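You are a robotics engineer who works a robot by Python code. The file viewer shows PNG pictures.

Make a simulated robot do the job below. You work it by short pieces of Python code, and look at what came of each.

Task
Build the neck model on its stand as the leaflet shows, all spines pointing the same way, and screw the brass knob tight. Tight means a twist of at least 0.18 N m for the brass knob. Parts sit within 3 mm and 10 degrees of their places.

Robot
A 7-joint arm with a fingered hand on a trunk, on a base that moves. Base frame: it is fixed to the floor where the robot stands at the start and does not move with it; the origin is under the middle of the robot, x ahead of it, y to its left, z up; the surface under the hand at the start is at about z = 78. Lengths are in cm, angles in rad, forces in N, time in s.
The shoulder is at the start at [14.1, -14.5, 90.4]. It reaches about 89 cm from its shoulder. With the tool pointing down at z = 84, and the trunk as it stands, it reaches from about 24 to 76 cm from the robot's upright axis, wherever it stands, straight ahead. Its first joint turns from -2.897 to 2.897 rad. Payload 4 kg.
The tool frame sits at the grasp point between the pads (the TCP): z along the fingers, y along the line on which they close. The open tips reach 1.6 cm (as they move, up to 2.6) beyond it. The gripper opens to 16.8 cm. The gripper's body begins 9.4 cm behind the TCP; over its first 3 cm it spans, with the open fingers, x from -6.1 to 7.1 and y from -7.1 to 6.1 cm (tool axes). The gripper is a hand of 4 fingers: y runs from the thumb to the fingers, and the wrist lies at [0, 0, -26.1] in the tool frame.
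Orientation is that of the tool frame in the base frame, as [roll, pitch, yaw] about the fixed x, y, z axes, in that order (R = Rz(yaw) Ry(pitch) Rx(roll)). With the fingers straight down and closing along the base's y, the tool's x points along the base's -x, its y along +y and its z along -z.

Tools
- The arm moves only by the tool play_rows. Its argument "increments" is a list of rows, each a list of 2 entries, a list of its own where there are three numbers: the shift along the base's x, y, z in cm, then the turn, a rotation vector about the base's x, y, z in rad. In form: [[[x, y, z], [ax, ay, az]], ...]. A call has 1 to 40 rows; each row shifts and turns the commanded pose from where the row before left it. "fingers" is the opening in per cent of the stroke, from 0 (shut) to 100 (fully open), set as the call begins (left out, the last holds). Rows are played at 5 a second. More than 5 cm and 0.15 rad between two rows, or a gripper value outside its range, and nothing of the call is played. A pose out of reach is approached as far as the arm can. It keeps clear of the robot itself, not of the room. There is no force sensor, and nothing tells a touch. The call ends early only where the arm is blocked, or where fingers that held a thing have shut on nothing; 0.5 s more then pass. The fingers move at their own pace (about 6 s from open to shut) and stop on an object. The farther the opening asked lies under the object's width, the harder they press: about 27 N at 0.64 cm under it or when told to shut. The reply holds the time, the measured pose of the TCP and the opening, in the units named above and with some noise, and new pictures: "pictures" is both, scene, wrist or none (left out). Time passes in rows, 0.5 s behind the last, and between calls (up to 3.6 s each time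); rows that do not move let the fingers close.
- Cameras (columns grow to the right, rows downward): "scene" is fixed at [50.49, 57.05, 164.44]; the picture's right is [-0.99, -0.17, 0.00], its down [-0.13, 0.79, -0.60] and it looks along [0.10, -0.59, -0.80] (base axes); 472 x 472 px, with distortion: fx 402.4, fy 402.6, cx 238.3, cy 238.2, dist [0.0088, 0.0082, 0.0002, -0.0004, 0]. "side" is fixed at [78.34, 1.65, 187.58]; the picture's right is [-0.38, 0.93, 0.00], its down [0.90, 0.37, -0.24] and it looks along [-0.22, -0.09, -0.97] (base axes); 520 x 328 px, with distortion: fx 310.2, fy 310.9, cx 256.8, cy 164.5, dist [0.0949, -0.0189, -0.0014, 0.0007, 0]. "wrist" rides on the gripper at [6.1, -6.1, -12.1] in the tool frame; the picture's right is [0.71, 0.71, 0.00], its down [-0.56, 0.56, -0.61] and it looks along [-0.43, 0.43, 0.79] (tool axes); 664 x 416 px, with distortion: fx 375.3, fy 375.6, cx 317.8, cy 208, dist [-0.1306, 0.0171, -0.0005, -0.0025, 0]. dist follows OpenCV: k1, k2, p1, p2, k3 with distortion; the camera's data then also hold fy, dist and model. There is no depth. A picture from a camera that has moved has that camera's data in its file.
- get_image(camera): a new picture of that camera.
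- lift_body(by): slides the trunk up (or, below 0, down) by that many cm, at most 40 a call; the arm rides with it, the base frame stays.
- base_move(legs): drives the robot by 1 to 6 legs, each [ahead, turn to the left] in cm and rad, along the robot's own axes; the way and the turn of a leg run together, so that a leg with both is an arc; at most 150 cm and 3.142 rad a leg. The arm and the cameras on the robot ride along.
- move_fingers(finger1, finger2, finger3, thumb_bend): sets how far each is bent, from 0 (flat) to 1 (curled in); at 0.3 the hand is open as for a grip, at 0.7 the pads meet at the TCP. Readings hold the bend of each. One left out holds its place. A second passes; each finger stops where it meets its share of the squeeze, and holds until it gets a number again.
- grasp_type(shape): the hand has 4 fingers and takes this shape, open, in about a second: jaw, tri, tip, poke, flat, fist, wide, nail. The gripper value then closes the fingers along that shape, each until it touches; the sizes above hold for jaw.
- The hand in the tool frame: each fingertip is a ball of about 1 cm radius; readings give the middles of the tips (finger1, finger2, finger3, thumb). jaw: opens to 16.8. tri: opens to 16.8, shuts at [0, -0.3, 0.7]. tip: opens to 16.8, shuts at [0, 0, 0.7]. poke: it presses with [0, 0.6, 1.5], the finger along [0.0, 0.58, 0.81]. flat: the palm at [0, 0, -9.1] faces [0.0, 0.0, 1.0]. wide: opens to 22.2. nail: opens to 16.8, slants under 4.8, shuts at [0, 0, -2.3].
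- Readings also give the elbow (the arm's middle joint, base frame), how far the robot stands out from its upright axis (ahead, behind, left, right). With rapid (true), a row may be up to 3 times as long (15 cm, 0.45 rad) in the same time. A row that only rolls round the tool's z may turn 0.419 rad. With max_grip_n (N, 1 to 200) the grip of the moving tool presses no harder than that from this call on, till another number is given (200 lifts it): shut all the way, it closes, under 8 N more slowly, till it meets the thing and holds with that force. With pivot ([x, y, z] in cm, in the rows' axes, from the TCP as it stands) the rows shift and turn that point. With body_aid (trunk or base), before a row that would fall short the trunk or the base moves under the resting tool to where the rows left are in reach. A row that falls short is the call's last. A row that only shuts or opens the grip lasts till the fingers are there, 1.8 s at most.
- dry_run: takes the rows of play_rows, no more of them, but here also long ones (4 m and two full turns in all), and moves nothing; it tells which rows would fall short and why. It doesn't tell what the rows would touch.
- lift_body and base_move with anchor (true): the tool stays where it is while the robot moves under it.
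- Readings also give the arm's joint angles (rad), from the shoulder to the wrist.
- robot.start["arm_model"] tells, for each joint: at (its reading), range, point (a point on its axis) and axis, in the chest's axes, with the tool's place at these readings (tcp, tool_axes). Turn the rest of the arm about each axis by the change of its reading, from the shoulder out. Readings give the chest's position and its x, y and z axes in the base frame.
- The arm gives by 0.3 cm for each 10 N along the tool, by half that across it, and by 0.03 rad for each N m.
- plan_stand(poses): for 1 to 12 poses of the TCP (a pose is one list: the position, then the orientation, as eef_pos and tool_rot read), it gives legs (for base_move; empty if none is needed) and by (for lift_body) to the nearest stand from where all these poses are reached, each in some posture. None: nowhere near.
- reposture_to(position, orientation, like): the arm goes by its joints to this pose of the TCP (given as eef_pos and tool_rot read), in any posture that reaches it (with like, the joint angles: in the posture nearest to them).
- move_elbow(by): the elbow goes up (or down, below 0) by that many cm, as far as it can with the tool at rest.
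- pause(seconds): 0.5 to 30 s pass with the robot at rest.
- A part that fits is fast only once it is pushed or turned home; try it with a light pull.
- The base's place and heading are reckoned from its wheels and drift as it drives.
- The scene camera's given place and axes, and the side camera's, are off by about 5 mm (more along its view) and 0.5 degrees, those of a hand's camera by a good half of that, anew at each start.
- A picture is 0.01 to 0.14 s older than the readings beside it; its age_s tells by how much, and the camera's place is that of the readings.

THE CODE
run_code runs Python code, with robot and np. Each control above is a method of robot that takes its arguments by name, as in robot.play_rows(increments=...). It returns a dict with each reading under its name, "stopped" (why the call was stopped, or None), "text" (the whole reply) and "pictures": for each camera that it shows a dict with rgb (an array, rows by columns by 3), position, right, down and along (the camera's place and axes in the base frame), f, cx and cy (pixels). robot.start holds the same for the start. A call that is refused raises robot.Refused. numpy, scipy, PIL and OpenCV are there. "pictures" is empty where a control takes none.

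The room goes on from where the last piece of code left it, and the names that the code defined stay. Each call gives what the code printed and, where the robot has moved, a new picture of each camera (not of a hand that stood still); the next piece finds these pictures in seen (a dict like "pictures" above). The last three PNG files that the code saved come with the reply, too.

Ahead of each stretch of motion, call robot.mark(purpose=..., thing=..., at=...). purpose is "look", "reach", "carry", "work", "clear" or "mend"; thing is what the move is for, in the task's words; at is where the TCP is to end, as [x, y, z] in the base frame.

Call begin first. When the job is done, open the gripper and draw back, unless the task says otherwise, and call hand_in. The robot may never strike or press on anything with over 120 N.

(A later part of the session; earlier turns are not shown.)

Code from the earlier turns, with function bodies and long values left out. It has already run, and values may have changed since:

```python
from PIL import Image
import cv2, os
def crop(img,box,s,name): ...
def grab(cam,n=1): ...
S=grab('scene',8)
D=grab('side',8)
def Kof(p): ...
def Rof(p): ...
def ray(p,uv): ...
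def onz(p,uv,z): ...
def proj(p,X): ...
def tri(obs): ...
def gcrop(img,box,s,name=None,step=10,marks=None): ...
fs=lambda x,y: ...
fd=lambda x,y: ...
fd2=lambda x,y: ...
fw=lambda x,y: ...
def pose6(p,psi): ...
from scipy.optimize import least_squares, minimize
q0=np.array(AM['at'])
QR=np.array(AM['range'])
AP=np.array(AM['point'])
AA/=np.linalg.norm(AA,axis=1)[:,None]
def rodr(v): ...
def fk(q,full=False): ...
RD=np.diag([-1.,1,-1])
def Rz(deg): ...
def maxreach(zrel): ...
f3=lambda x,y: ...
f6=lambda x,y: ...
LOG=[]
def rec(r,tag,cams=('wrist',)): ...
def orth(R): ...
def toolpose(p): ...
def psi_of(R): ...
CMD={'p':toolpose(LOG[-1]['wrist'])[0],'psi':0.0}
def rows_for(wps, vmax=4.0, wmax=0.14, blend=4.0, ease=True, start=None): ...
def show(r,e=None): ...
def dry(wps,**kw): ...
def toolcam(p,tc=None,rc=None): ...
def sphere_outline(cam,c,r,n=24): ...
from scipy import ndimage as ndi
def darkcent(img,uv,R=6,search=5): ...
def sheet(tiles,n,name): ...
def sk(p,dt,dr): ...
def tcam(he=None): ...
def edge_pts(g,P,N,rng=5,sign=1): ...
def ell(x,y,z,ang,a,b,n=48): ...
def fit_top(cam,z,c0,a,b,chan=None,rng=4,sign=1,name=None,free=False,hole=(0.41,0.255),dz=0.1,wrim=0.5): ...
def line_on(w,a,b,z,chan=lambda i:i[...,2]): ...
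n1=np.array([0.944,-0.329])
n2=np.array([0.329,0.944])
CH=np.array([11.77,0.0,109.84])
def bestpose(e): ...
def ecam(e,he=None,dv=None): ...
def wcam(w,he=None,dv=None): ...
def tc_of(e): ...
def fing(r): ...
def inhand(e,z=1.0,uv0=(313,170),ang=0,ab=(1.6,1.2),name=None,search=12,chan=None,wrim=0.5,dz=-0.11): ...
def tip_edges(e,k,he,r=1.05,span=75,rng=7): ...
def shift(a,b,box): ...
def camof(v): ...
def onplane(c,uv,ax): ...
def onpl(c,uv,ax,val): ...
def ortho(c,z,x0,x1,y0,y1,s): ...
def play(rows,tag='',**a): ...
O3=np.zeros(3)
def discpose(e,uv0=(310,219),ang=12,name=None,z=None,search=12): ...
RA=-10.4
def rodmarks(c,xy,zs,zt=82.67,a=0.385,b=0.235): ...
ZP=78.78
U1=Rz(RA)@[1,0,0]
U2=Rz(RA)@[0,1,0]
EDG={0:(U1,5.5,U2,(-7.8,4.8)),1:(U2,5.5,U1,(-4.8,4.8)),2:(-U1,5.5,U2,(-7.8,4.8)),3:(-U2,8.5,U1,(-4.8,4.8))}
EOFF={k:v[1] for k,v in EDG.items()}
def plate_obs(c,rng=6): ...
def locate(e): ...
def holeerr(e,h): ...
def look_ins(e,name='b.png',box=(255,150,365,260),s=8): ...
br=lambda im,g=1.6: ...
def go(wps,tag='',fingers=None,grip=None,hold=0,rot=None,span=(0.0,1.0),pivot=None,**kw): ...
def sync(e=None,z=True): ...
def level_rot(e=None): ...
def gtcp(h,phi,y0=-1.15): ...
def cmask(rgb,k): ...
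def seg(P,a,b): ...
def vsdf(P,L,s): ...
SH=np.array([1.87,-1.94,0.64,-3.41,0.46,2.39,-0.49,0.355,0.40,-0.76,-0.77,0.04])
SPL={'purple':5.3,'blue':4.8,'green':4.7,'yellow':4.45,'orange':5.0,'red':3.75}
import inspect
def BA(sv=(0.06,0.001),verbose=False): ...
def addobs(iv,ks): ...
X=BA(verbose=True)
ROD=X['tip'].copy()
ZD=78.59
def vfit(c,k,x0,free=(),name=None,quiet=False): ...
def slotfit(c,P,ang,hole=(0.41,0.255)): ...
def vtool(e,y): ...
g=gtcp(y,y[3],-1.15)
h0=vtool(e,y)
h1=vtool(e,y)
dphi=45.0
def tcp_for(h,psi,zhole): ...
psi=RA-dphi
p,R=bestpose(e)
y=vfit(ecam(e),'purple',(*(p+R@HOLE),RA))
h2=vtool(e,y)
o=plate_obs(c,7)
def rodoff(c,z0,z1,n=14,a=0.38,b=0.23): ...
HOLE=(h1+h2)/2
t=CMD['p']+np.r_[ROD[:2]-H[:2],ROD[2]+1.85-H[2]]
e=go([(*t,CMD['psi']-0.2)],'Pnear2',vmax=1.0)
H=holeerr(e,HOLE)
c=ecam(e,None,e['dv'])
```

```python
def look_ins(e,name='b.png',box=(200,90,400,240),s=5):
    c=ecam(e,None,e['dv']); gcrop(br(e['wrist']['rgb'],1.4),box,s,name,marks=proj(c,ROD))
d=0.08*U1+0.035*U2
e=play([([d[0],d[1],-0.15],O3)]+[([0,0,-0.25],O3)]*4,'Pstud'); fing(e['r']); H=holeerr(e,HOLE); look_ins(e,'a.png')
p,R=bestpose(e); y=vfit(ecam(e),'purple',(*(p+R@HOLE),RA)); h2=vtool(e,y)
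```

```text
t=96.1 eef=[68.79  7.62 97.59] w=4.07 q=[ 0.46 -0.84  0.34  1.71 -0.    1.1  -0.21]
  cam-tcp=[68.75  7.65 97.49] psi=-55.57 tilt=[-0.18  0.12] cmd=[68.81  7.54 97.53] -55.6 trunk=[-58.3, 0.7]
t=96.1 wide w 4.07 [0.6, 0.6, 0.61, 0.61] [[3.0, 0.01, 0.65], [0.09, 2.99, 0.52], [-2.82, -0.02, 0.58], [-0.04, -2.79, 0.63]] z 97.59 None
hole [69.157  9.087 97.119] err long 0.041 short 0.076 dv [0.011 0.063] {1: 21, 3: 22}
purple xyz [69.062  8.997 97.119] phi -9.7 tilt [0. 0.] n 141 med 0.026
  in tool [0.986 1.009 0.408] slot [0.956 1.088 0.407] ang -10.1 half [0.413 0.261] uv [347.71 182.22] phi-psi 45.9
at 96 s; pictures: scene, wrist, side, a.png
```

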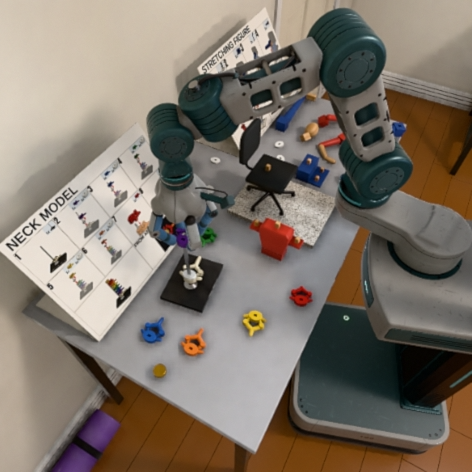

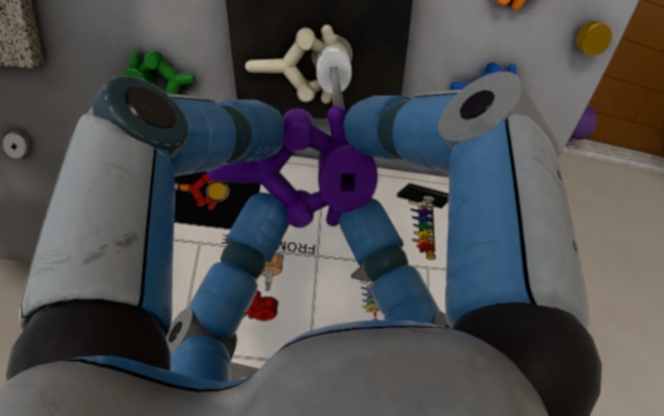

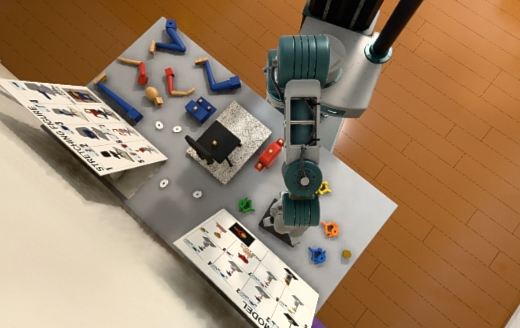

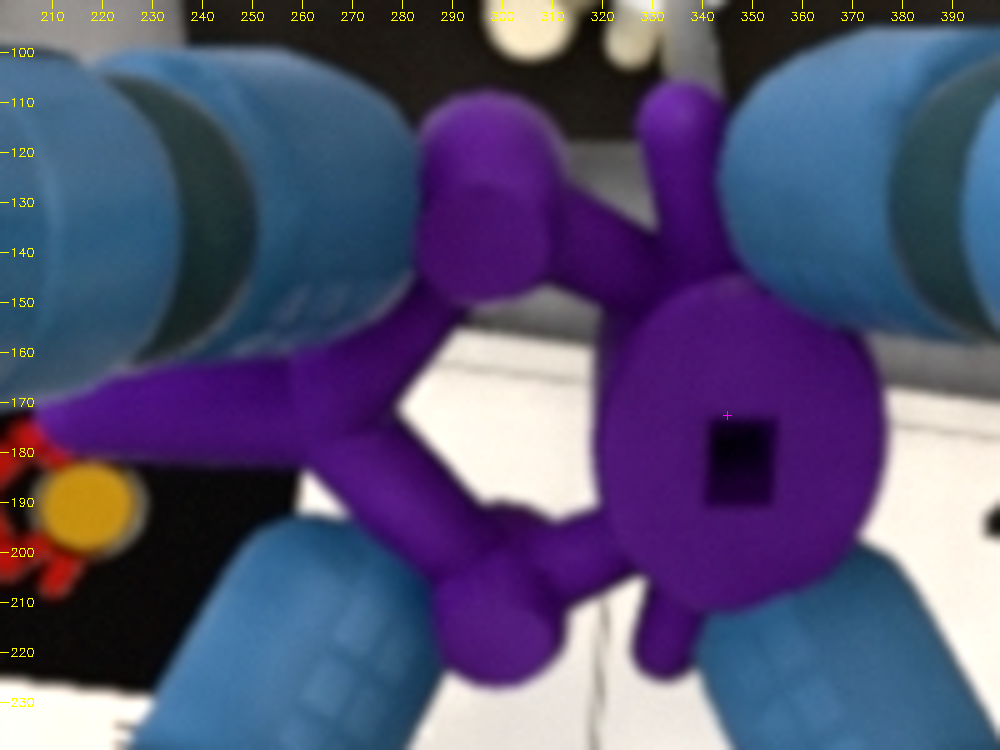

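```python
d=-0.035*U2
e=play([([d[0],d[1],-0.2],O3)]+[([0,0,-0.3],O3)]*5,'Psh'); fing(e['r']); H=holeerr(e,HOLE); look_ins(e,'a.png')
p,R=bestpose(e); y=vfit(ecam(e),'purple',(*(p+R@HOLE),RA)); print(R.T@(y[:3]-p))
```

```text
t=97.8 eef=[68.82  7.74 95.99] w=4.02 q=[ 0.46 -0.85  0.36  1.74 -0.    1.05 -0.21]
  cam-tcp=[68.74  7.51 95.87] psi=-55.59 tilt=[-0.06  0.11] cmd=[68.81  7.5  95.83] -55.6 trunk=[-58.3, 0.7]
t=97.8 wide w 4.02 [0.6, 0.6, 0.61, 0.61] [[3.0, 0.01, 0.65], [0.09, 2.99, 0.52], [-2.82, -0.02, 0.58], [-0.04, -2.79, 0.63]] z 95.99 None
hole [69.149  9.076 95.468] err long 0.035 short 0.064 dv [0.014 0.074] {1: 20, 3: 21}
purple xyz [69.038  8.98  95.468] phi -9.6 tilt [0. 0.] n 140 med 0.029
[0.99742015 1.00132013 0.40773996]
at 98 s; pictures: scene, wrist, side, a.png
```

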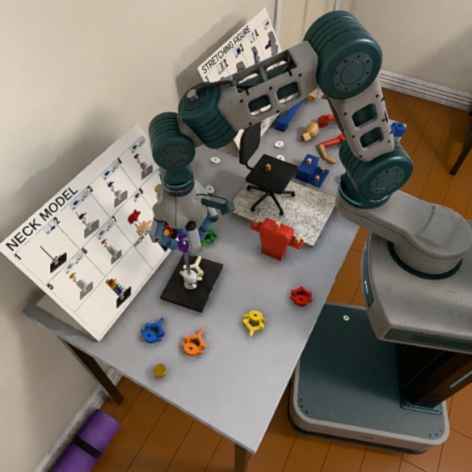

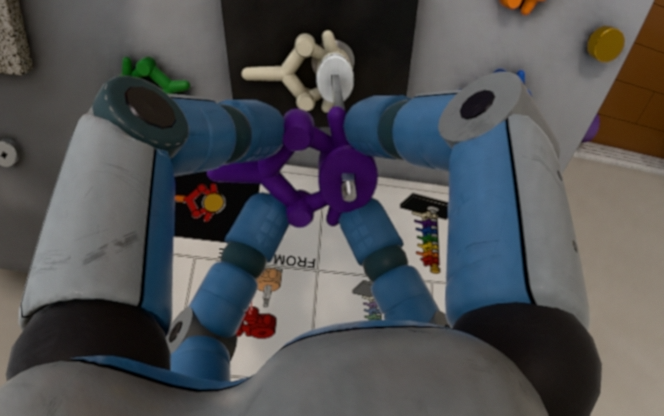

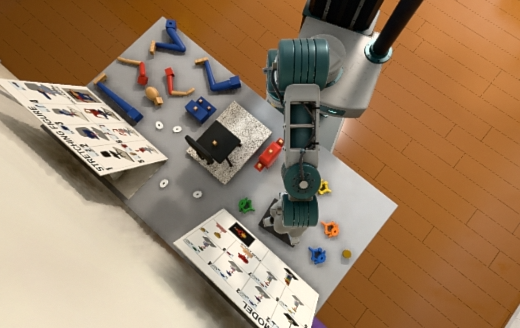

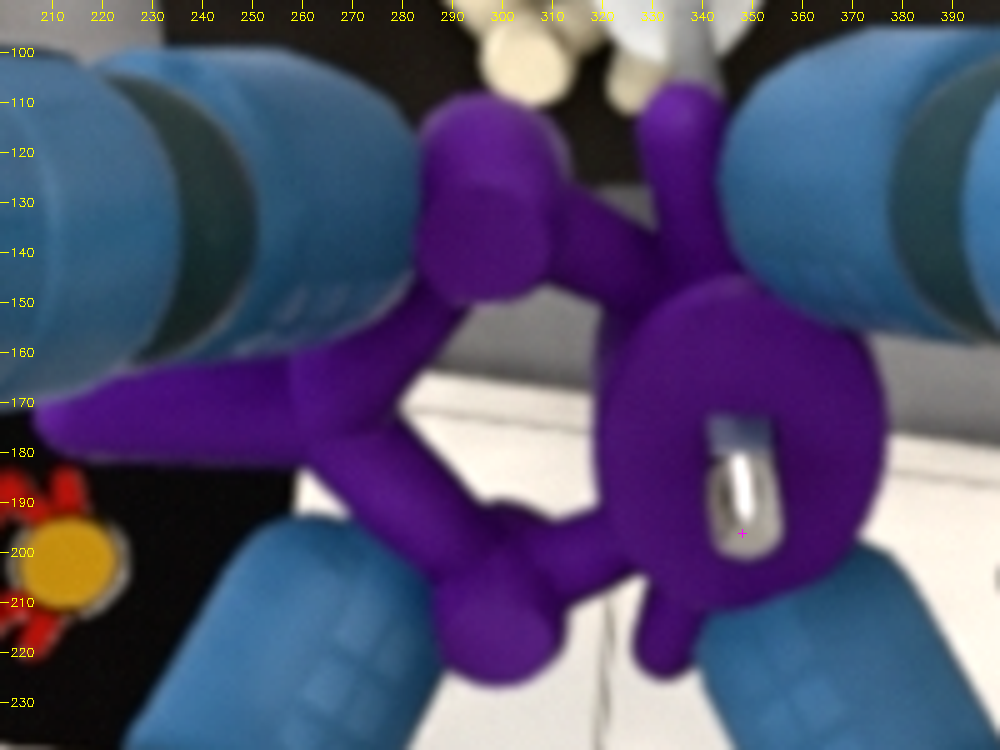

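```python
e=go([(CMD['p'][0],CMD['p'][1]-0.02,88.8,CMD['psi'])],'Pslide',vmax=1.2); fing(e['r']); H=holeerr(e,HOLE)
robot.mark(purpose='clear',thing='purple vertebra',at=[68.8,7.5,100])
e=go([(*CMD['p'],CMD['psi'])],'Prel',fingers=27,grip=10); fing(e['r']); locate(e)
y=vfit(ecam(e,None,e['dv']),'purple',(*ROD[:2],84.93,RA),free=(2,),name='a.png')
```

```text
t=99.9 eef=[68.8  7.5 88.8] w=4.08 q=[ 0.51 -0.91  0.51  1.78 -0.    0.85 -0.2 ]
  cam-tcp=[68.75  7.6  88.81] psi=-55.57 tilt=[-0.12  0.03] cmd=[68.81  7.48 88.8 ] -55.6 trunk=[-58.3, 0.7]
t=99.9 wide w 4.08 [0.6, 0.6, 0.62, 0.61] [[3.0, 0.01, 0.65], [0.09, 2.99, 0.52], [-2.82, -0.02, 0.58], [-0.04, -2.79, 0.63]] z 88.8 None
hole [69.029  9.012 88.389] err long -0.071 short -0.021 dv [-0.143  0.063] {0: 11, 1: 14, 3: 15}
t=100.9 eef=[68.81  7.48 88.78] w=6.0 q=[ 0.51 -0.91  0.51  1.79 -0.    0.85 -0.2 ]
  cam-tcp=[68.77  7.58 88.79] psi=-55.60 tilt=[-0.12  0.01] cmd=[68.81  7.48 88.8 ] -55.6 trunk=[-58.3, 0.7]
t=100.9 wide w 6.0 [0.56, 0.56, 0.56, 0.56] [[4.02, 0.02, 0.57], [0.02, 3.87, 0.57], [-3.9, -0.03, 0.71], [-0.02, -3.87, 0.76]] z 88.78 None
purple xyz [68.861  9.033 85.352] phi -10.4 tilt [0. 0.] n 184 med 0.027
at 101 s; pictures: scene, wrist, side, a.png
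```

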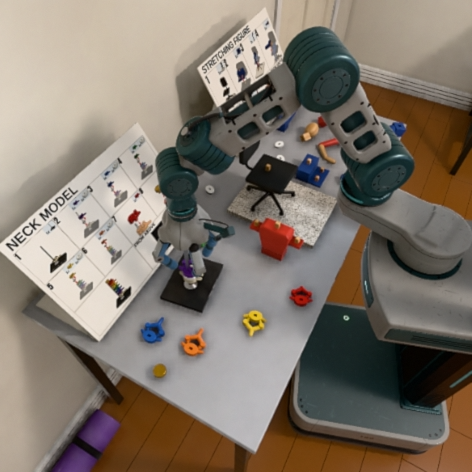

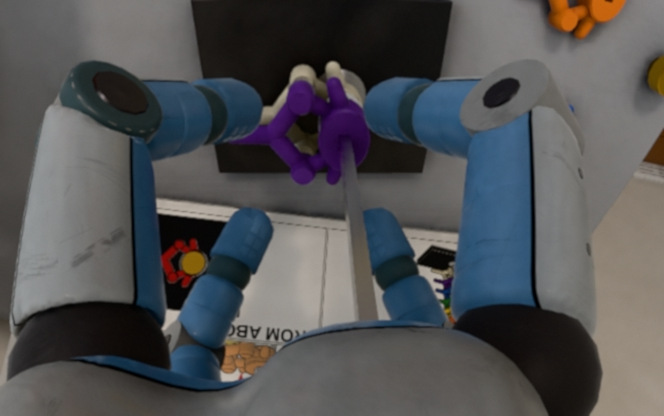

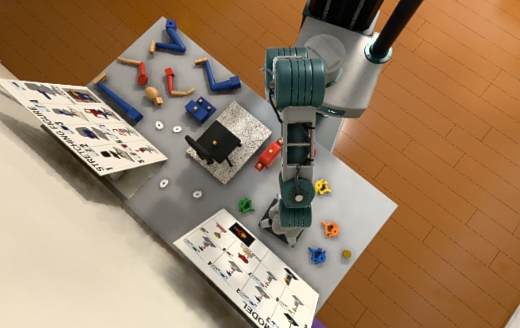

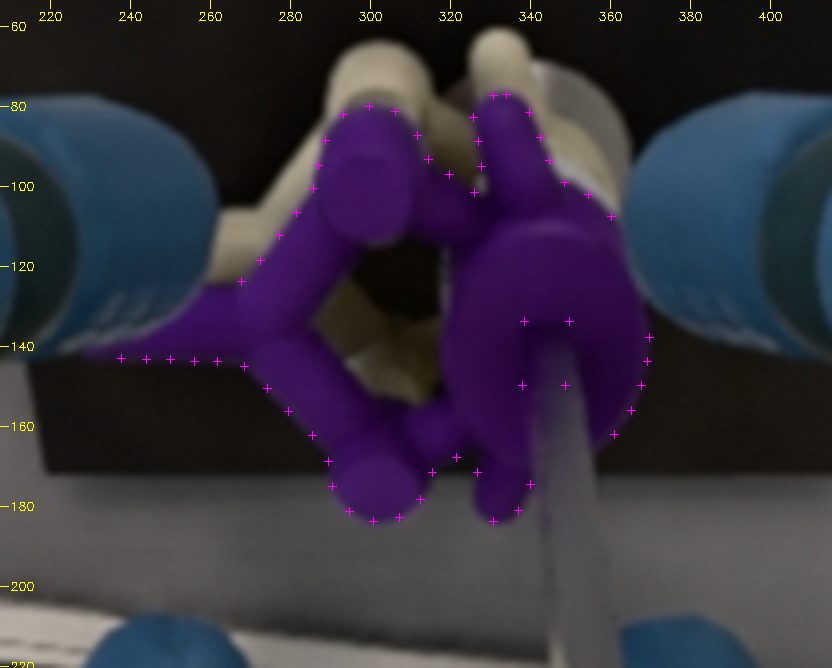

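```python
def frames(q):
    R=np.eye(3);t=np.zeros(3);out=[]
    for i in range(7):
        Ri=rodr(AA[i]*(q[i]-q0[i])); ti=AP[i]-Ri@AP[i]; t=R@ti+t; R=R@Ri; out.append((R.copy(),t.copy()))
    return out
def cyl(c,a,r,h0,h1,n=16,m=4):
    a=np.array(a,float); u=np.cross(a,[0.3,0.5,0.8]); u/=np.linalg.norm(u); v=np.cross(a,u); t=np.linspace(0,2*np.pi,n,endpoint=False)
    return np.vstack([np.array(c)+a*h+r*(np.outer(np.cos(t),u)+np.outer(np.sin(t),v)) for h in np.linspace(h0,h1,m)])
fore=np.array([[x,-14.3+y,z] for x in np.linspace(16,33,10) for y in(-3.2,0,3.2) for z in(25.3,34)])
LINKS={'fore':(3,fore),'j5':(3,cyl(AP[4],[0,0,1],3.9,-5.5,4.5)),'j6':(4,cyl(AP[5],AA[5],4.2,-4,4)),'neck':(5,cyl(AP[5],[0,0,-1],3.8,4,11)),'elbow':(2,cyl(AP[3],AA[3],6,-5.5,5.5))}
def armpts(q,ch=None):
    F=frames(q); return {k:P@F[i][0].T+F[i][1]+(CH if ch is None else ch) for k,(i,P) in LINKS.items()}
A=armpts(LOG[0]['r']['joint angles'],np.array([-.1,0,98.43]))
gcrop(S['rgb'],(280,0,472,220),5,'a.png',step=0,marks=proj(camof('scene'),np.vstack(list(A.values()))))
A=armpts(LOG[-1]['r']['joint angles'])
gcrop(seen['scene']['rgb'],(130,10,380,300),4,'b.png',step=0,marks=proj(camof('scene'),np.vstack(list(A.values()))))
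def panel(c1,c2,z0,z1,n=12): return np.array([np.r_[np.array(c1)+(np.array(c2)-c1)*s,z] for s in np.linspace(0,1,n) for z in np.linspace(z0,z1,n)])
CB=panel((58.1,-29.0),(61.6,-18.9),92,101.7)
sheet([gcrop(S['rgb'],(220,105,300,185),7,step=0,marks=proj(camof('scene'),CB[[0,11,-12,-1]])),gcrop(D['rgb'],(170,105,250,185),7,step=0,marks=proj(camof('side'),CB[[0,11,-12,-1]]))],2,'c.png')
```

```text
at 101 s; pictures: a.png, b.png, c.png
```

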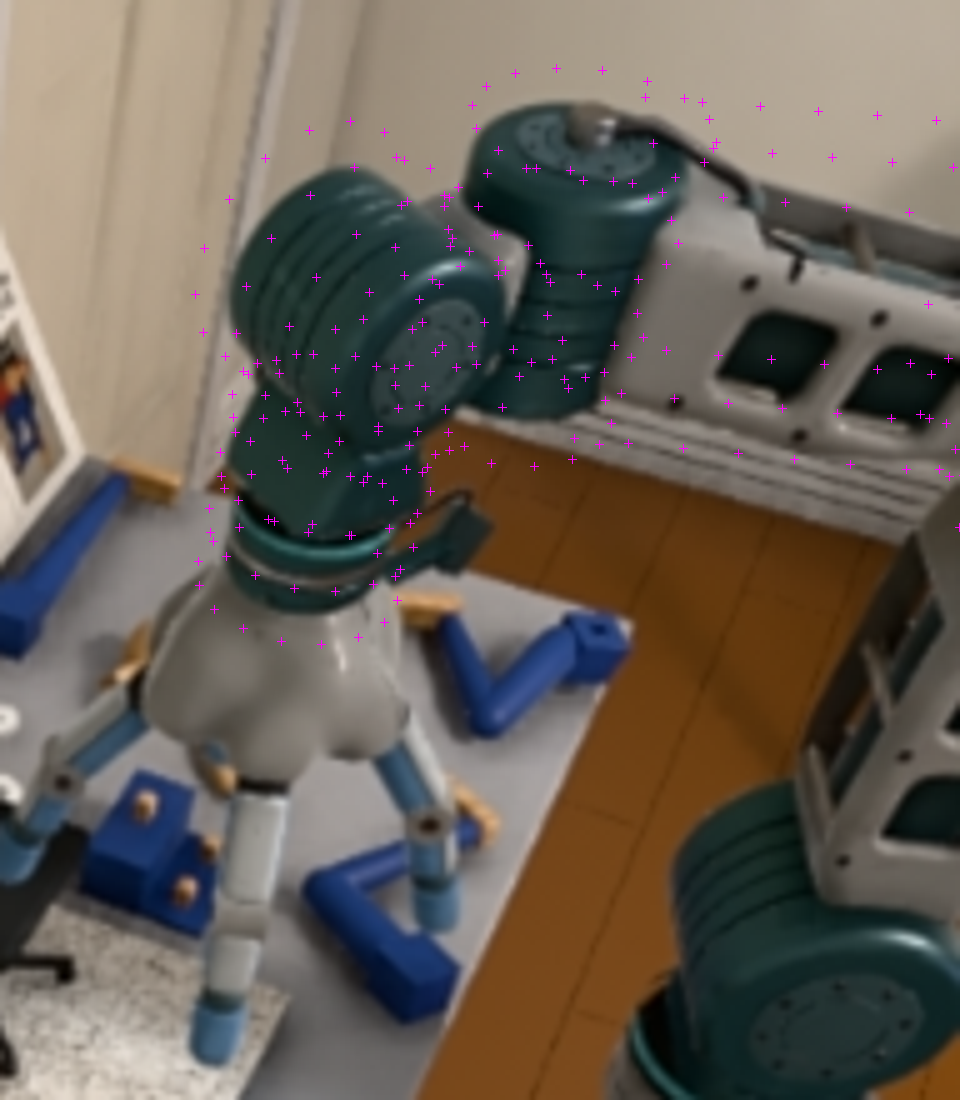

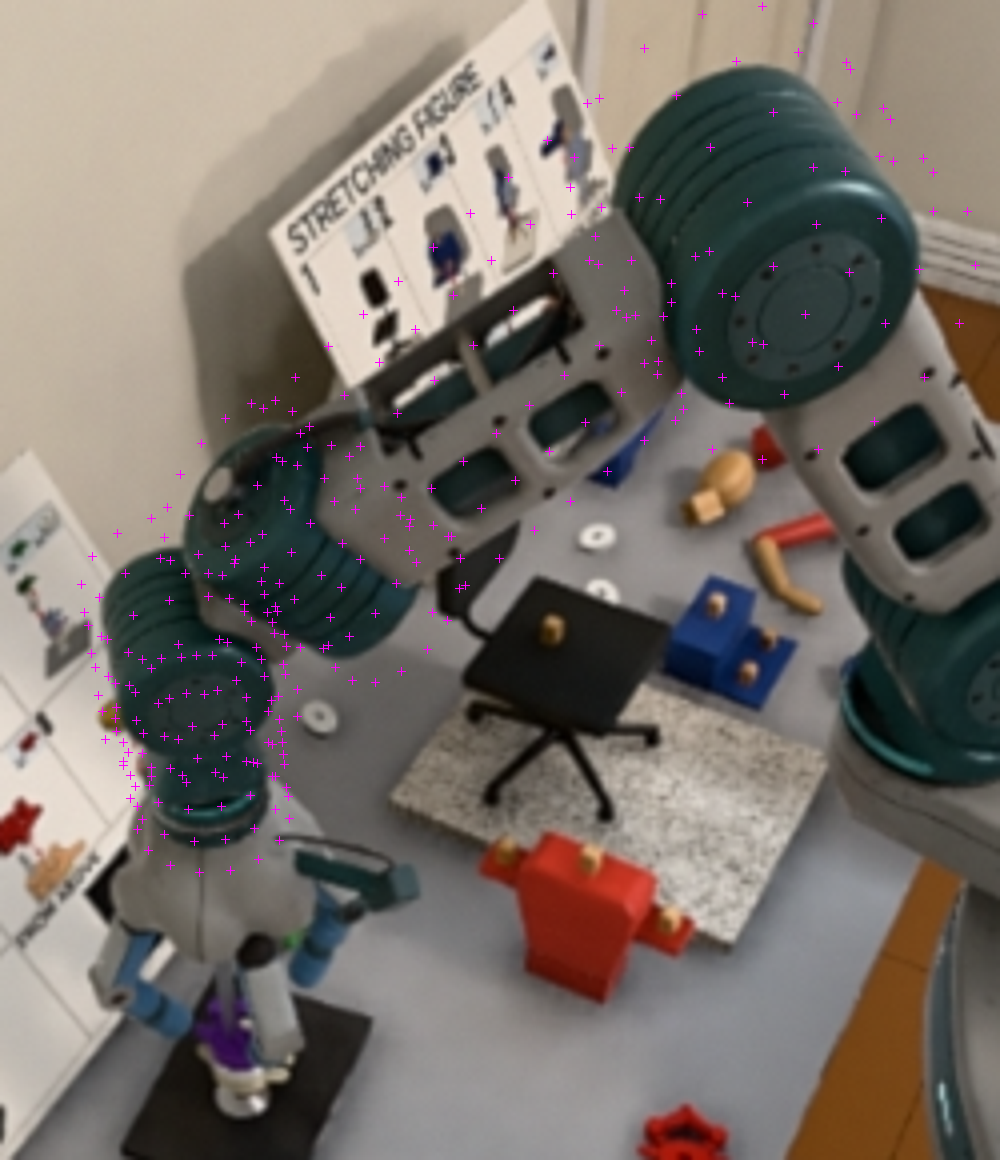

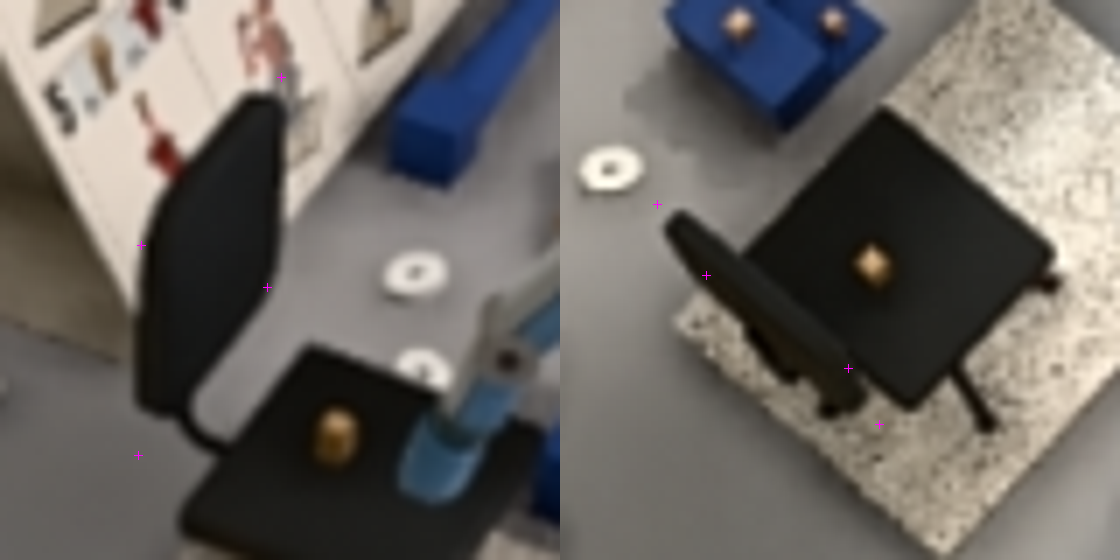

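```python
from scipy.spatial import cKDTree
def leaf(c0,sgn): return np.array([np.r_[np.array(c0)+sgn*n2*s+n1*0.578*h,77.8+h] for s in np.linspace(0,42,60) for h in np.linspace(0,26.3,40)])
OBST={'chair':panel((58.3,-28.7),(61.7,-19.0),93,101.7,20),'leaf1':leaf((72.3,-13.2),1),'leaf2':leaf((63.2,-38.7),-1)}
TREE={k:cKDTree(v) for k,v in OBST.items()}
def clear(q):
    A=armpts(q); return {o:min((round(float(T.query(P)[0].min()),1),k) for k,P in A.items()) for o,T in TREE.items()}
def ik(p,psi,q1,q5=0.0,R=None):
    R=Rz(psi)@RD if R is None else R
    def res(q):
        pp,RR=fk(q); return np.r_[pp+CH-p,20*np.cross(RR[:,2],R[:,2]),(q[0]-q1)*3,(q[4]-q5)*3,q[6]]
    s=least_squares(res,[q1,0,0.7,1.5,0,0.8,0],bounds=QR.T); return s.x,np.linalg.norm(s.fun[:3])
for nm,p in [('d2',(71.06,-23.5,76.8)),('d3',(71.8,-36,79.5)),('d3n',(71.8,-31,76.8)),('d4',(51.8,-40.4,76.8)),('d5',(52.9,-47.1,76.8)),('green',(68.5,-6.3,79.6))]:
    for q1 in(-0.3,0,0.4,0.8,1.1):
        q,er=ik(np.array(p),0,q1); print(nm,np.round(q[:6],2),round(er,2),clear(q))
```

```text
d2 [-0.3   0.95  1.02  1.34 -0.    0.79] 0.0 {'chair': (2.2, 'j5'), 'leaf1': (7.8, 'neck'), 'leaf2': (13.9, 'neck')}
d2 [ 0.    0.57  0.91  1.56 -0.    0.67] 0.0 {'chair': (2.9, 'j5'), 'leaf1': (7.7, 'neck'), 'leaf2': (13.9, 'neck')}
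d2 [ 0.4   0.02  0.86  1.67 -0.    0.61] 0.0 {'chair': (3.4, 'j5'), 'leaf1': (7.7, 'neck'), 'leaf2': (13.9, 'neck')}
d2 [ 0.8  -0.53  0.9   1.57 -0.    0.66] 0.0 {'chair': (3.5, 'j5'), 'leaf1': (7.8, 'neck'), 'leaf2': (13.9, 'neck')}
d2 [ 1.1  -0.91  1.    1.37 -0.    0.77] 0.0 {'chair': (2.7, 'j5'), 'leaf1': (7.7, 'neck'), 'leaf2': (13.9, 'neck')}
d3 [-0.25  1.07  1.51  0.26 -0.    1.37] 0.03 {'chair': (2.2, 'fore'), 'leaf1': (17.9, 'j5'), 'leaf2': (2.1, 'neck')}
d3 [ 0.    0.77  1.16  0.95 -0.    1.04] 0.0 {'chair': (5.6, 'j5'), 'leaf1': (18.1, 'neck'), 'leaf2': (2.1, 'neck')}
d3 [ 0.4   0.25  1.01  1.24 -0.    0.89] 0.0 {'chair': (7.1, 'j5'), 'leaf1': (18.1, 'neck'), 'leaf2': (2.2, 'neck')}
d3 [ 0.8  -0.28  1.02  1.23 -0.    0.9 ] 0.0 {'chair': (7.3, 'j5'), 'leaf1': (18.0, 'neck'), 'leaf2': (2.1, 'neck')}
d3 [ 1.1  -0.67  1.12  1.03 -0.    0.99] 0.0 {'chair': (6.1, 'j5'), 'leaf1': (18.0, 'neck'), 'leaf2': (2.1, 'neck')}
d3n [-0.3   1.05  1.25  0.86 -0.    1.03] 0.0 {'chair': (2.5, 'j5'), 'leaf1': (13.4, 'neck'), 'leaf2': (6.6, 'neck')}
d3n [ 0.    0.69  1.07  1.22 -0.    0.85] 0.0 {'chair': (3.9, 'j5'), 'leaf1': (13.4, 'neck'), 'leaf2': (6.6, 'neck')}
d3n [ 0.4   0.16  0.98  1.42 -0.    0.75] 0.0 {'chair': (4.8, 'j5'), 'leaf1': (13.4, 'neck'), 'leaf2': (6.6, 'neck')}
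d3n [ 0.8  -0.38  1.    1.37 -0.    0.77] 0.0 {'chair': (4.9, 'j5'), 'leaf1': (13.4, 'neck'), 'leaf2': (6.6, 'neck')}
d3n [ 1.1  -0.76  1.1   1.17 -0.    0.87] 0.0 {'chair': (4.1, 'j5'), 'leaf1': (13.4, 'neck'), 'leaf2': (6.6, 'neck')}
d4 [-0.3   1.49  1.08  1.2  -0.    0.85] 0.0 {'chair': (6.7, 'j5'), 'leaf1': (32.5, 'neck'), 'leaf2': (12.6, 'neck')}
d4 [ 0.    1.16  0.92  1.53 -0.    0.69] 0.0 {'chair': (7.4, 'j5'), 'leaf1': (32.5, 'neck'), 'leaf2': (12.6, 'neck')}
d4 [ 0.4   0.67  0.79  1.82 -0.    0.53] 0.0 {'chair': (8.0, 'j6'), 'leaf1': (32.5, 'neck'), 'leaf2': (12.6, 'neck')}
d4 [ 0.8   0.1   0.74  1.94 -0.    0.46] 0.0 {'chair': (8.4, 'j6'), 'leaf1': (32.5, 'neck'), 'leaf2': (12.6, 'neck')}
d4 [ 1.1  -0.33  0.75  1.92 -0.    0.48] 0.0 {'chair': (8.9, 'j6'), 'leaf1': (32.5, 'neck'), 'leaf2': (12.6, 'neck')}
d5 [-0.27  1.48  1.56  0.26 -0.    1.32] 0.02 {'chair': (8.3, 'fore'), 'leaf1': (32.2, 'elbow'), 'leaf2': (9.8, 'neck')}
d5 [ 0.    1.2   1.16  1.05 -0.    0.93] 0.0 {'chair': (9.7, 'j5'), 'leaf1': (36.0, 'j5'), 'leaf2': (9.8, 'neck')}
d5 [ 0.4   0.72  0.96  1.46 -0.    0.72] 0.0 {'chair': (10.9, 'j5'), 'leaf1': (36.9, 'neck'), 'leaf2': (9.8, 'neck')}
d5 [ 0.8   0.18  0.88  1.63 -0.    0.63] 0.0 {'chair': (12.0, 'j5'), 'leaf1': (36.9, 'neck'), 'leaf2': (9.9, 'neck')}
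d5 [ 1.1  -0.24  0.88  1.62 -0.    0.64] 0.0 {'chair': (12.8, 'j5'), 'leaf1': (36.9, 'neck'), 'leaf2': (9.8, 'neck')}
green [-0.3   0.61  0.66  1.95 -0.    0.54] 0.0 {'chair': (10.2, 'j6'), 'leaf1': (10.2, 'neck'), 'leaf2': (31.3, 'neck')}
green [ 0.    0.18  0.61  2.04 -0.    0.49] 0.0 {'chair': (9.9, 'j6'), 'leaf1': (10.3, 'neck'), 'leaf2': (31.3, 'neck')}
green [ 0.4  -0.4   0.63  2.   -0.    0.51] 0.0 {'chair': (9.5, 'j6'), 'leaf1': (10.2, 'neck'), 'leaf2': (31.2, 'neck')}
green [ 0.8  -0.94  0.73  1.8  -0.    0.61] 0.0 {'chair': (9.2, 'j6'), 'leaf1': (10.3, 'neck'), 'leaf2': (31.3, 'neck')}
green [ 1.1  -1.29  0.85  1.55 -0.    0.74] 0.0 {'chair': (9.0, 'j5'), 'leaf1': (10.3, 'neck'), 'leaf2': (31.3, 'neck')}
at 101 s; pictures: none, as the robot has not moved
```

```python
def discang(c,P):
    s=20; xs=np.arange(-2.6,2.6,1/s); Xg,Yg=np.meshgrid(xs,xs); uv=proj(c,np.c_[Xg.ravel()+P[0],Yg.ravel()+P[1],np.full(Xg.size,P[2]-0.05)]).reshape(*Xg.shape,2).astype(np.float32)
    g=cv2.remap(c['rgb'],uv[...,0],uv[...,1],cv2.INTER_CUBIC).astype(float).mean(2); rr=np.hypot(Xg,Yg)
    hi=np.median(g[(rr>0.7)&(rr<1)]); lo=np.median(g[rr>2.2]); m=ndi.binary_fill_holes(g>lo+0.55*(hi-lo))&(rr<2.3)
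    C=np.cov(Xg[m],Yg[m]); w,V=np.linalg.eigh(C); return round(np.degrees(np.arctan(V[1,1]/V[0,1])),1),np.round(2*np.sqrt(w),2)
for k in('d2','d3','d4','d5'): print(k,discang(camof('side'),X[k]),discang(dict(camof('scene'),rgb=seen['scene']['rgb']),X[k]))
for i,e in enumerate(LOG):
    if e['tag'] in('Phover','Pnear2'):
        c=ecam(e,None,e['dv']); print(i,np.round(fit_top(c,ZD,(*X['d2'][:2],-50),1.6,1.2)[0],2))
sync(); p=CMD['p']
dry([(p[0],p[1],100,CMD['psi']),(70,-5,106,-140),(71.06,-23.5,106,-233)],wmax=0.149,vmax=4.5)
print(robot.dry_run(increments=[[[0,0,17],[0,0,0]],[[2.3,-31,0],[0,0,np.radians(-178)]],[[0,0,-29],[0,0,0]],[[0,0,29],[0,0,0]],[[-2,32.5,0],[0,0,np.radians(43)]],[[0,0,-16],[0,0,0]]])['text'])
```

```text
d2 (np.float64(-58.1), array([1.12, 1.51])) (np.float64(-50.4), array([1.11, 1.61]))
d3 (np.float64(-23.4), array([1.12, 1.61])) (np.float64(78.8), array([2.08, 2.4 ]))
d4 (np.float64(-59.8), array([1.11, 1.51])) (np.float64(-34.1), array([0.92, 1.57]))
d5 (np.float64(61.7), array([1.14, 1.53])) (np.float64(51.3), array([1.24, 1.51]))
59 [ 71.01 -23.53 -59.62   1.63   1.21   0.38   0.23   0.1 ]
60 [ 71.06 -23.59 -59.2    1.63   1.22   0.37   0.23   0.1 ]
every row is in reach
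fingertips at the last pose, as now bent (base frame): [[73.5, -26.6, 105.5], [67.9, -25.8, 105.5], [68.7, -20.3, 105.4], [74.2, -21.1, 105.4]]
every row is in reach
fingertips at the last pose, as now bent (base frame): [[73.0, 8.3, 89.3], [68.4, 5.2, 89.3], [65.3, 9.8, 89.2], [69.8, 12.9, 89.1]]
at 101 s; pictures: scene, wrist, side
```

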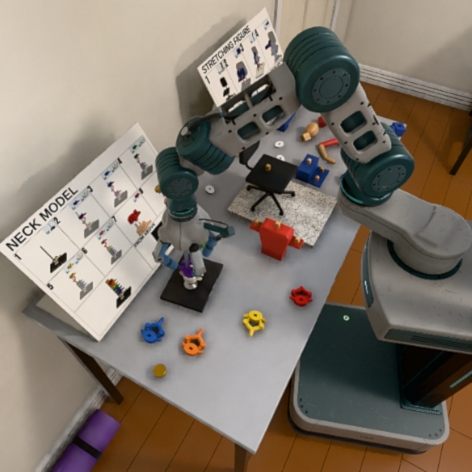

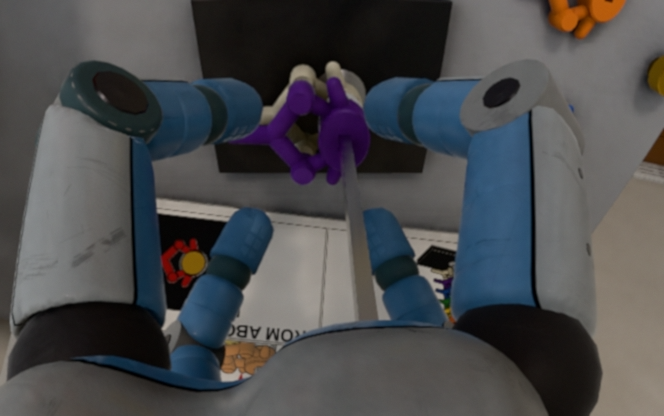

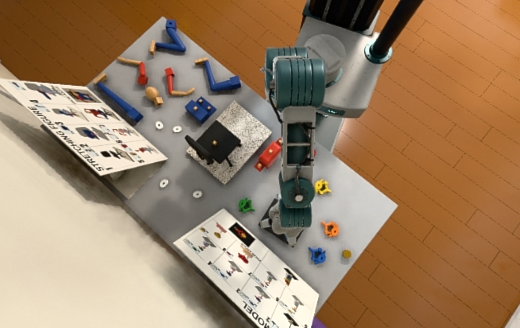

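```python
sync(); p=CMD['p']
e=go([(p[0],p[1],100.5,CMD['psi'])],'Pup',vmax=3.5)
robot.mark(purpose='reach',thing='second white disc',at=[71.05,-23.55,76.9])
r=robot.grasp_type(shape='nail'); e=rec(r,'nail'); sync()
e=go([(69.5,-2,106,-115),(71.05,-23.55,106,-239),(71.05,-23.55,100,-239)],'d2above',fingers=22,grip=10,wmax=0.149,vmax=4.5,blend=2.5); fing(e['r']); print(clear(np.array(e['r']['joint angles'])))
```

```text
t=102.7 eef=[ 68.83   7.48 100.64] w=6.02 q=[ 0.46 -0.84  0.3   1.65 -0.    1.2  -0.21]
  cam-tcp=[ 68.88   7.4  100.55] psi=-55.53 tilt=[-0.15  0.04] cmd=[ 68.8    7.51 100.5 ] -55.6 trunk=[-58.3, 0.7]
t=109.1 eef=[ 71.09 -23.44  99.89] w=3.81 q=[ 0.5  -0.12  0.4   1.52 -0.    1.22  2.22]
  cam-tcp=[ 71.15 -23.42  99.8 ] psi=121.03 tilt=[-0.18  0.13] cmd=[ 71.05 -23.55 100.  ] -239.0 trunk=[-58.3, 0.7]
t=109.1 nail w 3.81 [0.05, 0.68, 0.04, 0.45] [[12.38, -0.03, -1.38], [0.13, 2.79, -2.33], [-12.4, -0.01, -1.31], [0.02, -2.75, -2.39]] z 99.89 None
{'chair': (14.8, 'neck'), 'leaf1': (16.8, 'neck'), 'leaf2': (20.6, 'neck')}
at 109 s; pictures: scene, wrist, side
```

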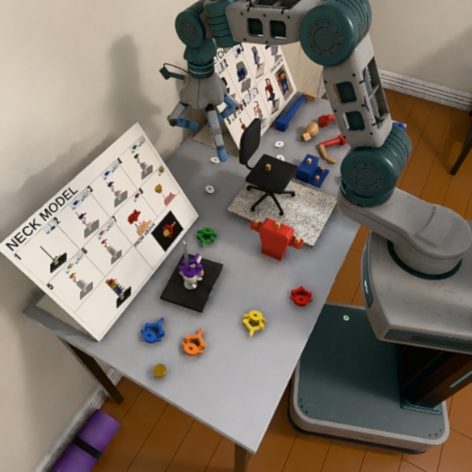

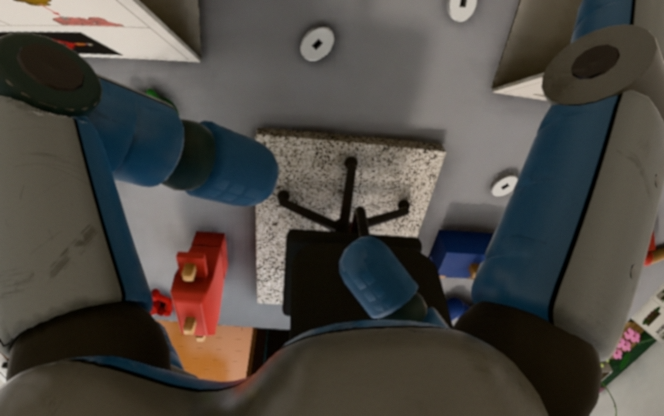

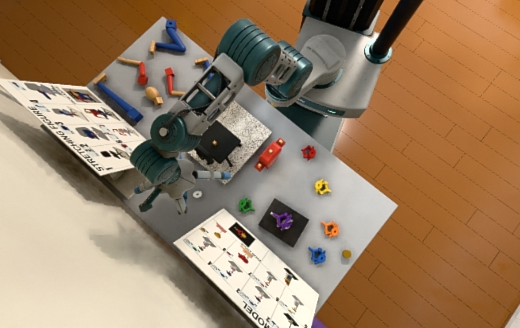

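```python
iv=len(LOG)-1; addobs(iv,['d2','d4'])
for i in(59,60): addobs(i,['d2'])
X=BA(verbose=True); c=camof(iv)
print(np.round(fit_top(c,X['d2'][2],(*X['d2'][:2],-59),1.6,1.2)[0],2))
print('d3',onz(c,(462.5,4.5),X['d2'][2]),'d4',discang(c,X['d4']))
print('corners',onz(c,[(201,62),(493,92)],77.8),onz(c,[(256,134),(445,150)],78.8))
Image.fromarray(ortho(c,78.3,38,82,-55,-5,22)).save('a.png')
```

```text
d2 [316.76907408  43.9861491 ] [315.10436973  44.15039725]
d4 [504.67895459 186.10834581] [503.31330784 185.6445713 ]
d2 [ 28.64937773 133.67810293] [ 29.85167851 133.47686417]
d2 [ 21.69391727 141.18126521] [ 23.15797368 140.59888438]
he [-0.0624  0.3523  0.0737 -0.0024  0.0005 -0.0026] +- [0.0436 0.0404 0.0683 0.001  0.0012 0.0014]
blue [75.14 23.71 79.31] [0.06 0.05 0.1 ]
d1 [51.36 35.8  78.6 ] [0.05 0.06 0.1 ]
d2 [ 71.05 -23.6   78.6 ] [0.05 0.05 0.09]
d3 [ 71.8  -36.18  78.6 ] [0.11 0.12 0.1 ]
d4 [ 51.76 -40.48  78.6 ] [0.09 0.08 0.1 ]
d5 [ 52.83 -47.24  78.6 ] [0.12 0.14 0.1 ]
green [68.32 -7.7  79.3 ] [0.05 0.04 0.09]
orange [65.28 25.11 79.29] [0.05 0.04 0.09]
purple [56.08  5.33 79.31] [0.04 0.04 0.09]
red [42.06  9.01 79.3 ] [0.04 0.06 0.1 ]
t1 [69.09  9.   82.64] [0.05 0.04 0.12]
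tip [69.1   9.   96.46] [0.05 0.04 0.1 ]
yellow [52.34 14.88 79.31] [0.04 0.05 0.1 ]
0 [ 0.0009 -0.0219 -0.062  -0.0003  0.0002 -0.    ]
1 [-0.0063  0.0234  0.045   0.0005 -0.0002 -0.    ]
2 [-0.0198  0.0132  0.0179  0.0001  0.0003  0.0004]
3 [-0.0178 -0.0365 -0.0284 -0.0004  0.0002 -0.0001]
4 [-0.0258 -0.0157  0.0223 -0.0002 -0.0001  0.0001]
5 [ 0.0222  0.0376  0.0263  0.     -0.      0.    ]
6 [-0.0163 -0.024  -0.0183 -0.      0.      0.    ]
8 [ 0.0205 -0.0252 -0.0215 -0.0002 -0.0004 -0.0001]
46 [-0.0156 -0.0229  0.01   -0.0001 -0.0001  0.    ]
54 [ 0.0367  0.0094  0.0512 -0.0003 -0.0003 -0.0005]
59 [ 0.0179  0.014  -0.0082  0.0002 -0.0001  0.0002]
60 [ 0.0057  0.0293 -0.0279  0.0004 -0.      0.0001]
67 [-0.0002  0.0188 -0.0086  0.0002 -0.0001  0.    ]
rms 0.13900189846825034 [('scene', 't1', array([0.05, 0.77]))]
[ 71.05 -23.6  -57.17   1.65   1.22   0.39   0.24   0.1 ]
d3 [ 71.63912978 -36.18818701  78.60168882] d4 (np.float64(-53.6), array([1.12, 1.53]))
corners [[ 71.95577158 -13.03070987  77.8       ]
 [ 62.87799664 -39.10077916  77.8       ]] [[ 64.23865821 -15.79904435  78.8       ]
 [ 58.0702109  -33.83989767  78.8       ]]
at 109 s; pictures: a.png
```

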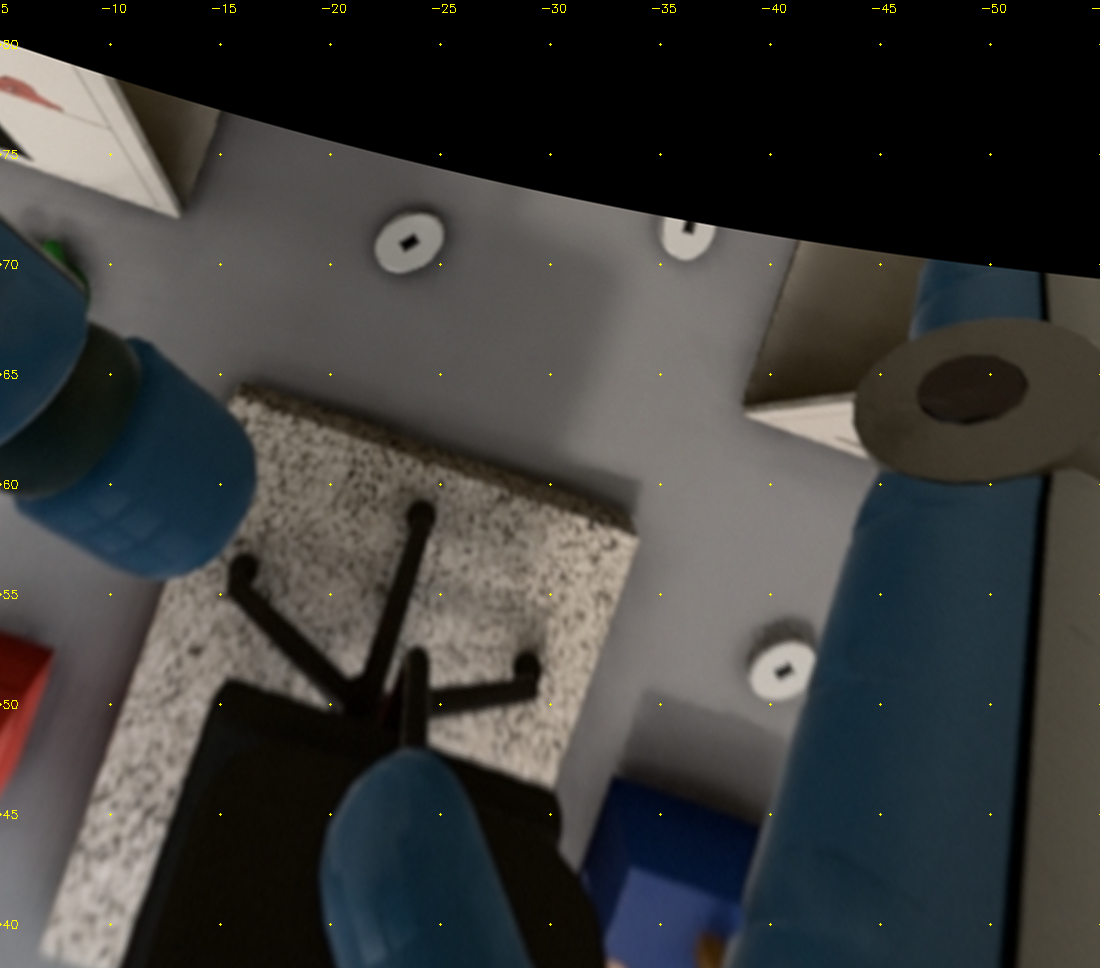

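```python
ROD=X['tip'].copy(); ZD=78.6; ZV=79.3; X['d1'][2]=ZD
r=robot.move_fingers(finger1=0,finger3=0); fing(r); e=rec(r,'flat'); sync()
e=go([(71.05,-23.6,88,-237.5)],'d2mid',vmax=3); fing(e['r']); print(clear(np.array(e['r']['joint angles'])))
Image.fromarray(e['wrist']['rgb']).save('a.png')
e=go([(71.05,-23.6,80,-237.5)],'d2near',vmax=2); fing(e['r']); print(clear(np.array(e['r']['joint angles'])))
P,f=discpose(e,uv0=proj(ecam(e),X['d2']),ang=-57.5,search=6)
```

```text
t=110.3 fingers w 11.56 [0.0, 0.68, 0.0, 0.45] [[12.77, -0.04, -1.57], [0.13, 2.79, -2.33], [-12.87, 0.02, -1.81], [0.02, -2.75, -2.39]] z 99.92 None
t=111.9 eef=[ 71.06 -23.52  87.99] w=11.57 q=[ 0.5  -0.11  0.59  1.68  0.    0.88  2.19]
  cam-tcp=[ 71.13 -23.53  88.01] psi=122.55 tilt=[-0.21 -0.01] cmd=[ 71.05 -23.6   88.  ] -237.5 trunk=[-58.3, 0.7]
t=111.9 fingers w 11.57 [0.0, 0.68, 0.0, 0.45] [[12.77, -0.04, -1.57], [0.13, 2.79, -2.33], [-13.0, 0.03, -1.84], [0.02, -2.75, -2.39]] z 87.99 None
{'chair': (6.7, 'neck'), 'leaf1': (11.3, 'neck'), 'leaf2': (16.3, 'neck')}
t=113.6 eef=[ 70.85 -23.57  80.31] w=11.57 q=[ 0.48 -0.1   0.77  1.7   0.    0.68  2.18]
  cam-tcp=[ 70.82 -23.63  80.07] psi=122.53 tilt=[-0.18 -0.13] cmd=[ 71.05 -23.6   80.  ] -237.5 trunk=[-58.3, 0.7]
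t=113.6 fingers w 11.57 [0.0, 0.68, 0.0, 0.45] [[12.77, -0.04, -1.57], [0.13, 2.79, -2.33], [-13.0, 0.03, -1.84], [0.02, -2.75, -2.39]] z 80.31 None
{'chair': (5.4, 'j5'), 'leaf1': (8.7, 'neck'), 'leaf2': (14.5, 'neck')}
disc base [ 71.01 -23.64  78.83] ang -58.9 tool [ 0.14 -0.08  1.35] aspect 1.342 err 0.0024 uv [313.   164.52]
at 114 s; pictures: scene, wrist, side, a.png
```

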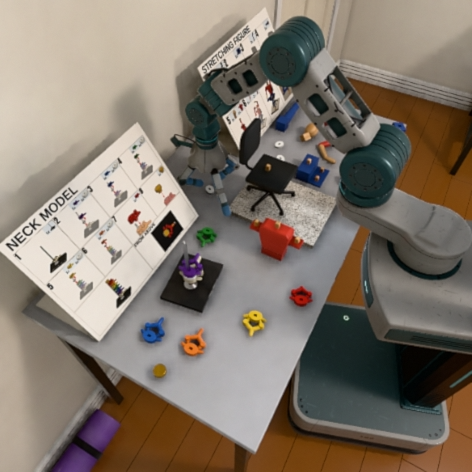

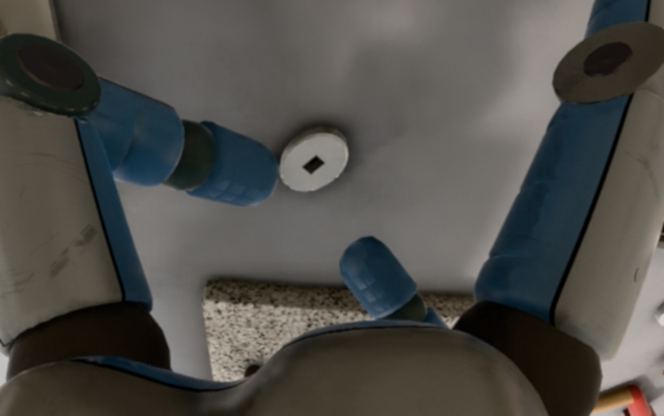

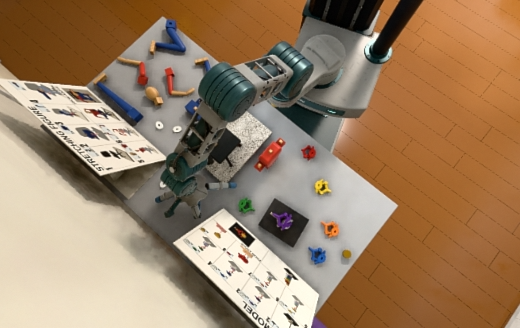

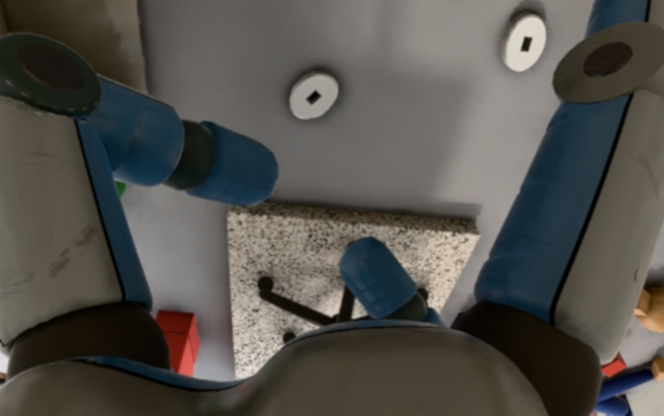

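```python
print(np.round(f[:3],2)); sync()
e=go([(f[0],f[1],77.8,-238.3),(f[0],f[1],76.95,-238.3)],'d2down',vmax=1.2,grip=3); fing(e['r'])
P,f=discpose(e,uv0=proj(ecam(e),X['d2']),ang=-58.3,search=6)
r=robot.move_fingers(finger2=0.7); fing(r); e=rec(r,'d2f2'); P,f=discpose(e,uv0=proj(ecam(e),P),ang=-58.3,search=8,name='a.png')
```

```text
[ 70.87 -23.61 -58.89]
t=115.1 eef=[ 70.96 -23.62  76.86] w=11.9 q=[ 0.48 -0.09  0.86  1.66  0.    0.62  2.2 ]
  cam-tcp=[ 71.11 -23.64  76.79] psi=121.64 tilt=[-0.12 -0.28] cmd=[ 70.87 -23.61  76.95] -238.3 trunk=[-58.3, 0.7]
t=115.1 fingers w 11.9 [0.0, 0.68, 0.0, 0.45] [[13.06, -0.02, -2.01], [0.13, 2.79, -2.33], [-13.18, -0.04, -2.13], [0.02, -2.75, -2.39]] z 76.86 None
disc base [ 70.98 -23.63  78.7 ] ang -58.7 tool [-0.02  0.06 -1.85] aspect 1.340 err 0.0021 uv [311.84 217.77]
t=116.0 fingers w 11.95 [0.0, 0.69, 0.0, 0.45] [[13.06, -0.02, -2.01], [-0.01, 2.75, -2.46], [-13.18, -0.04, -2.13], [0.02, -2.75, -2.39]] z 76.84 None
disc base [ 70.99 -23.65  78.72] ang -59.0 tool [ 0.    0.04 -1.89] aspect 1.341 err 0.0015 uv [311.82 217.67]
at 116 s; pictures: scene, wrist, side, a.png
```

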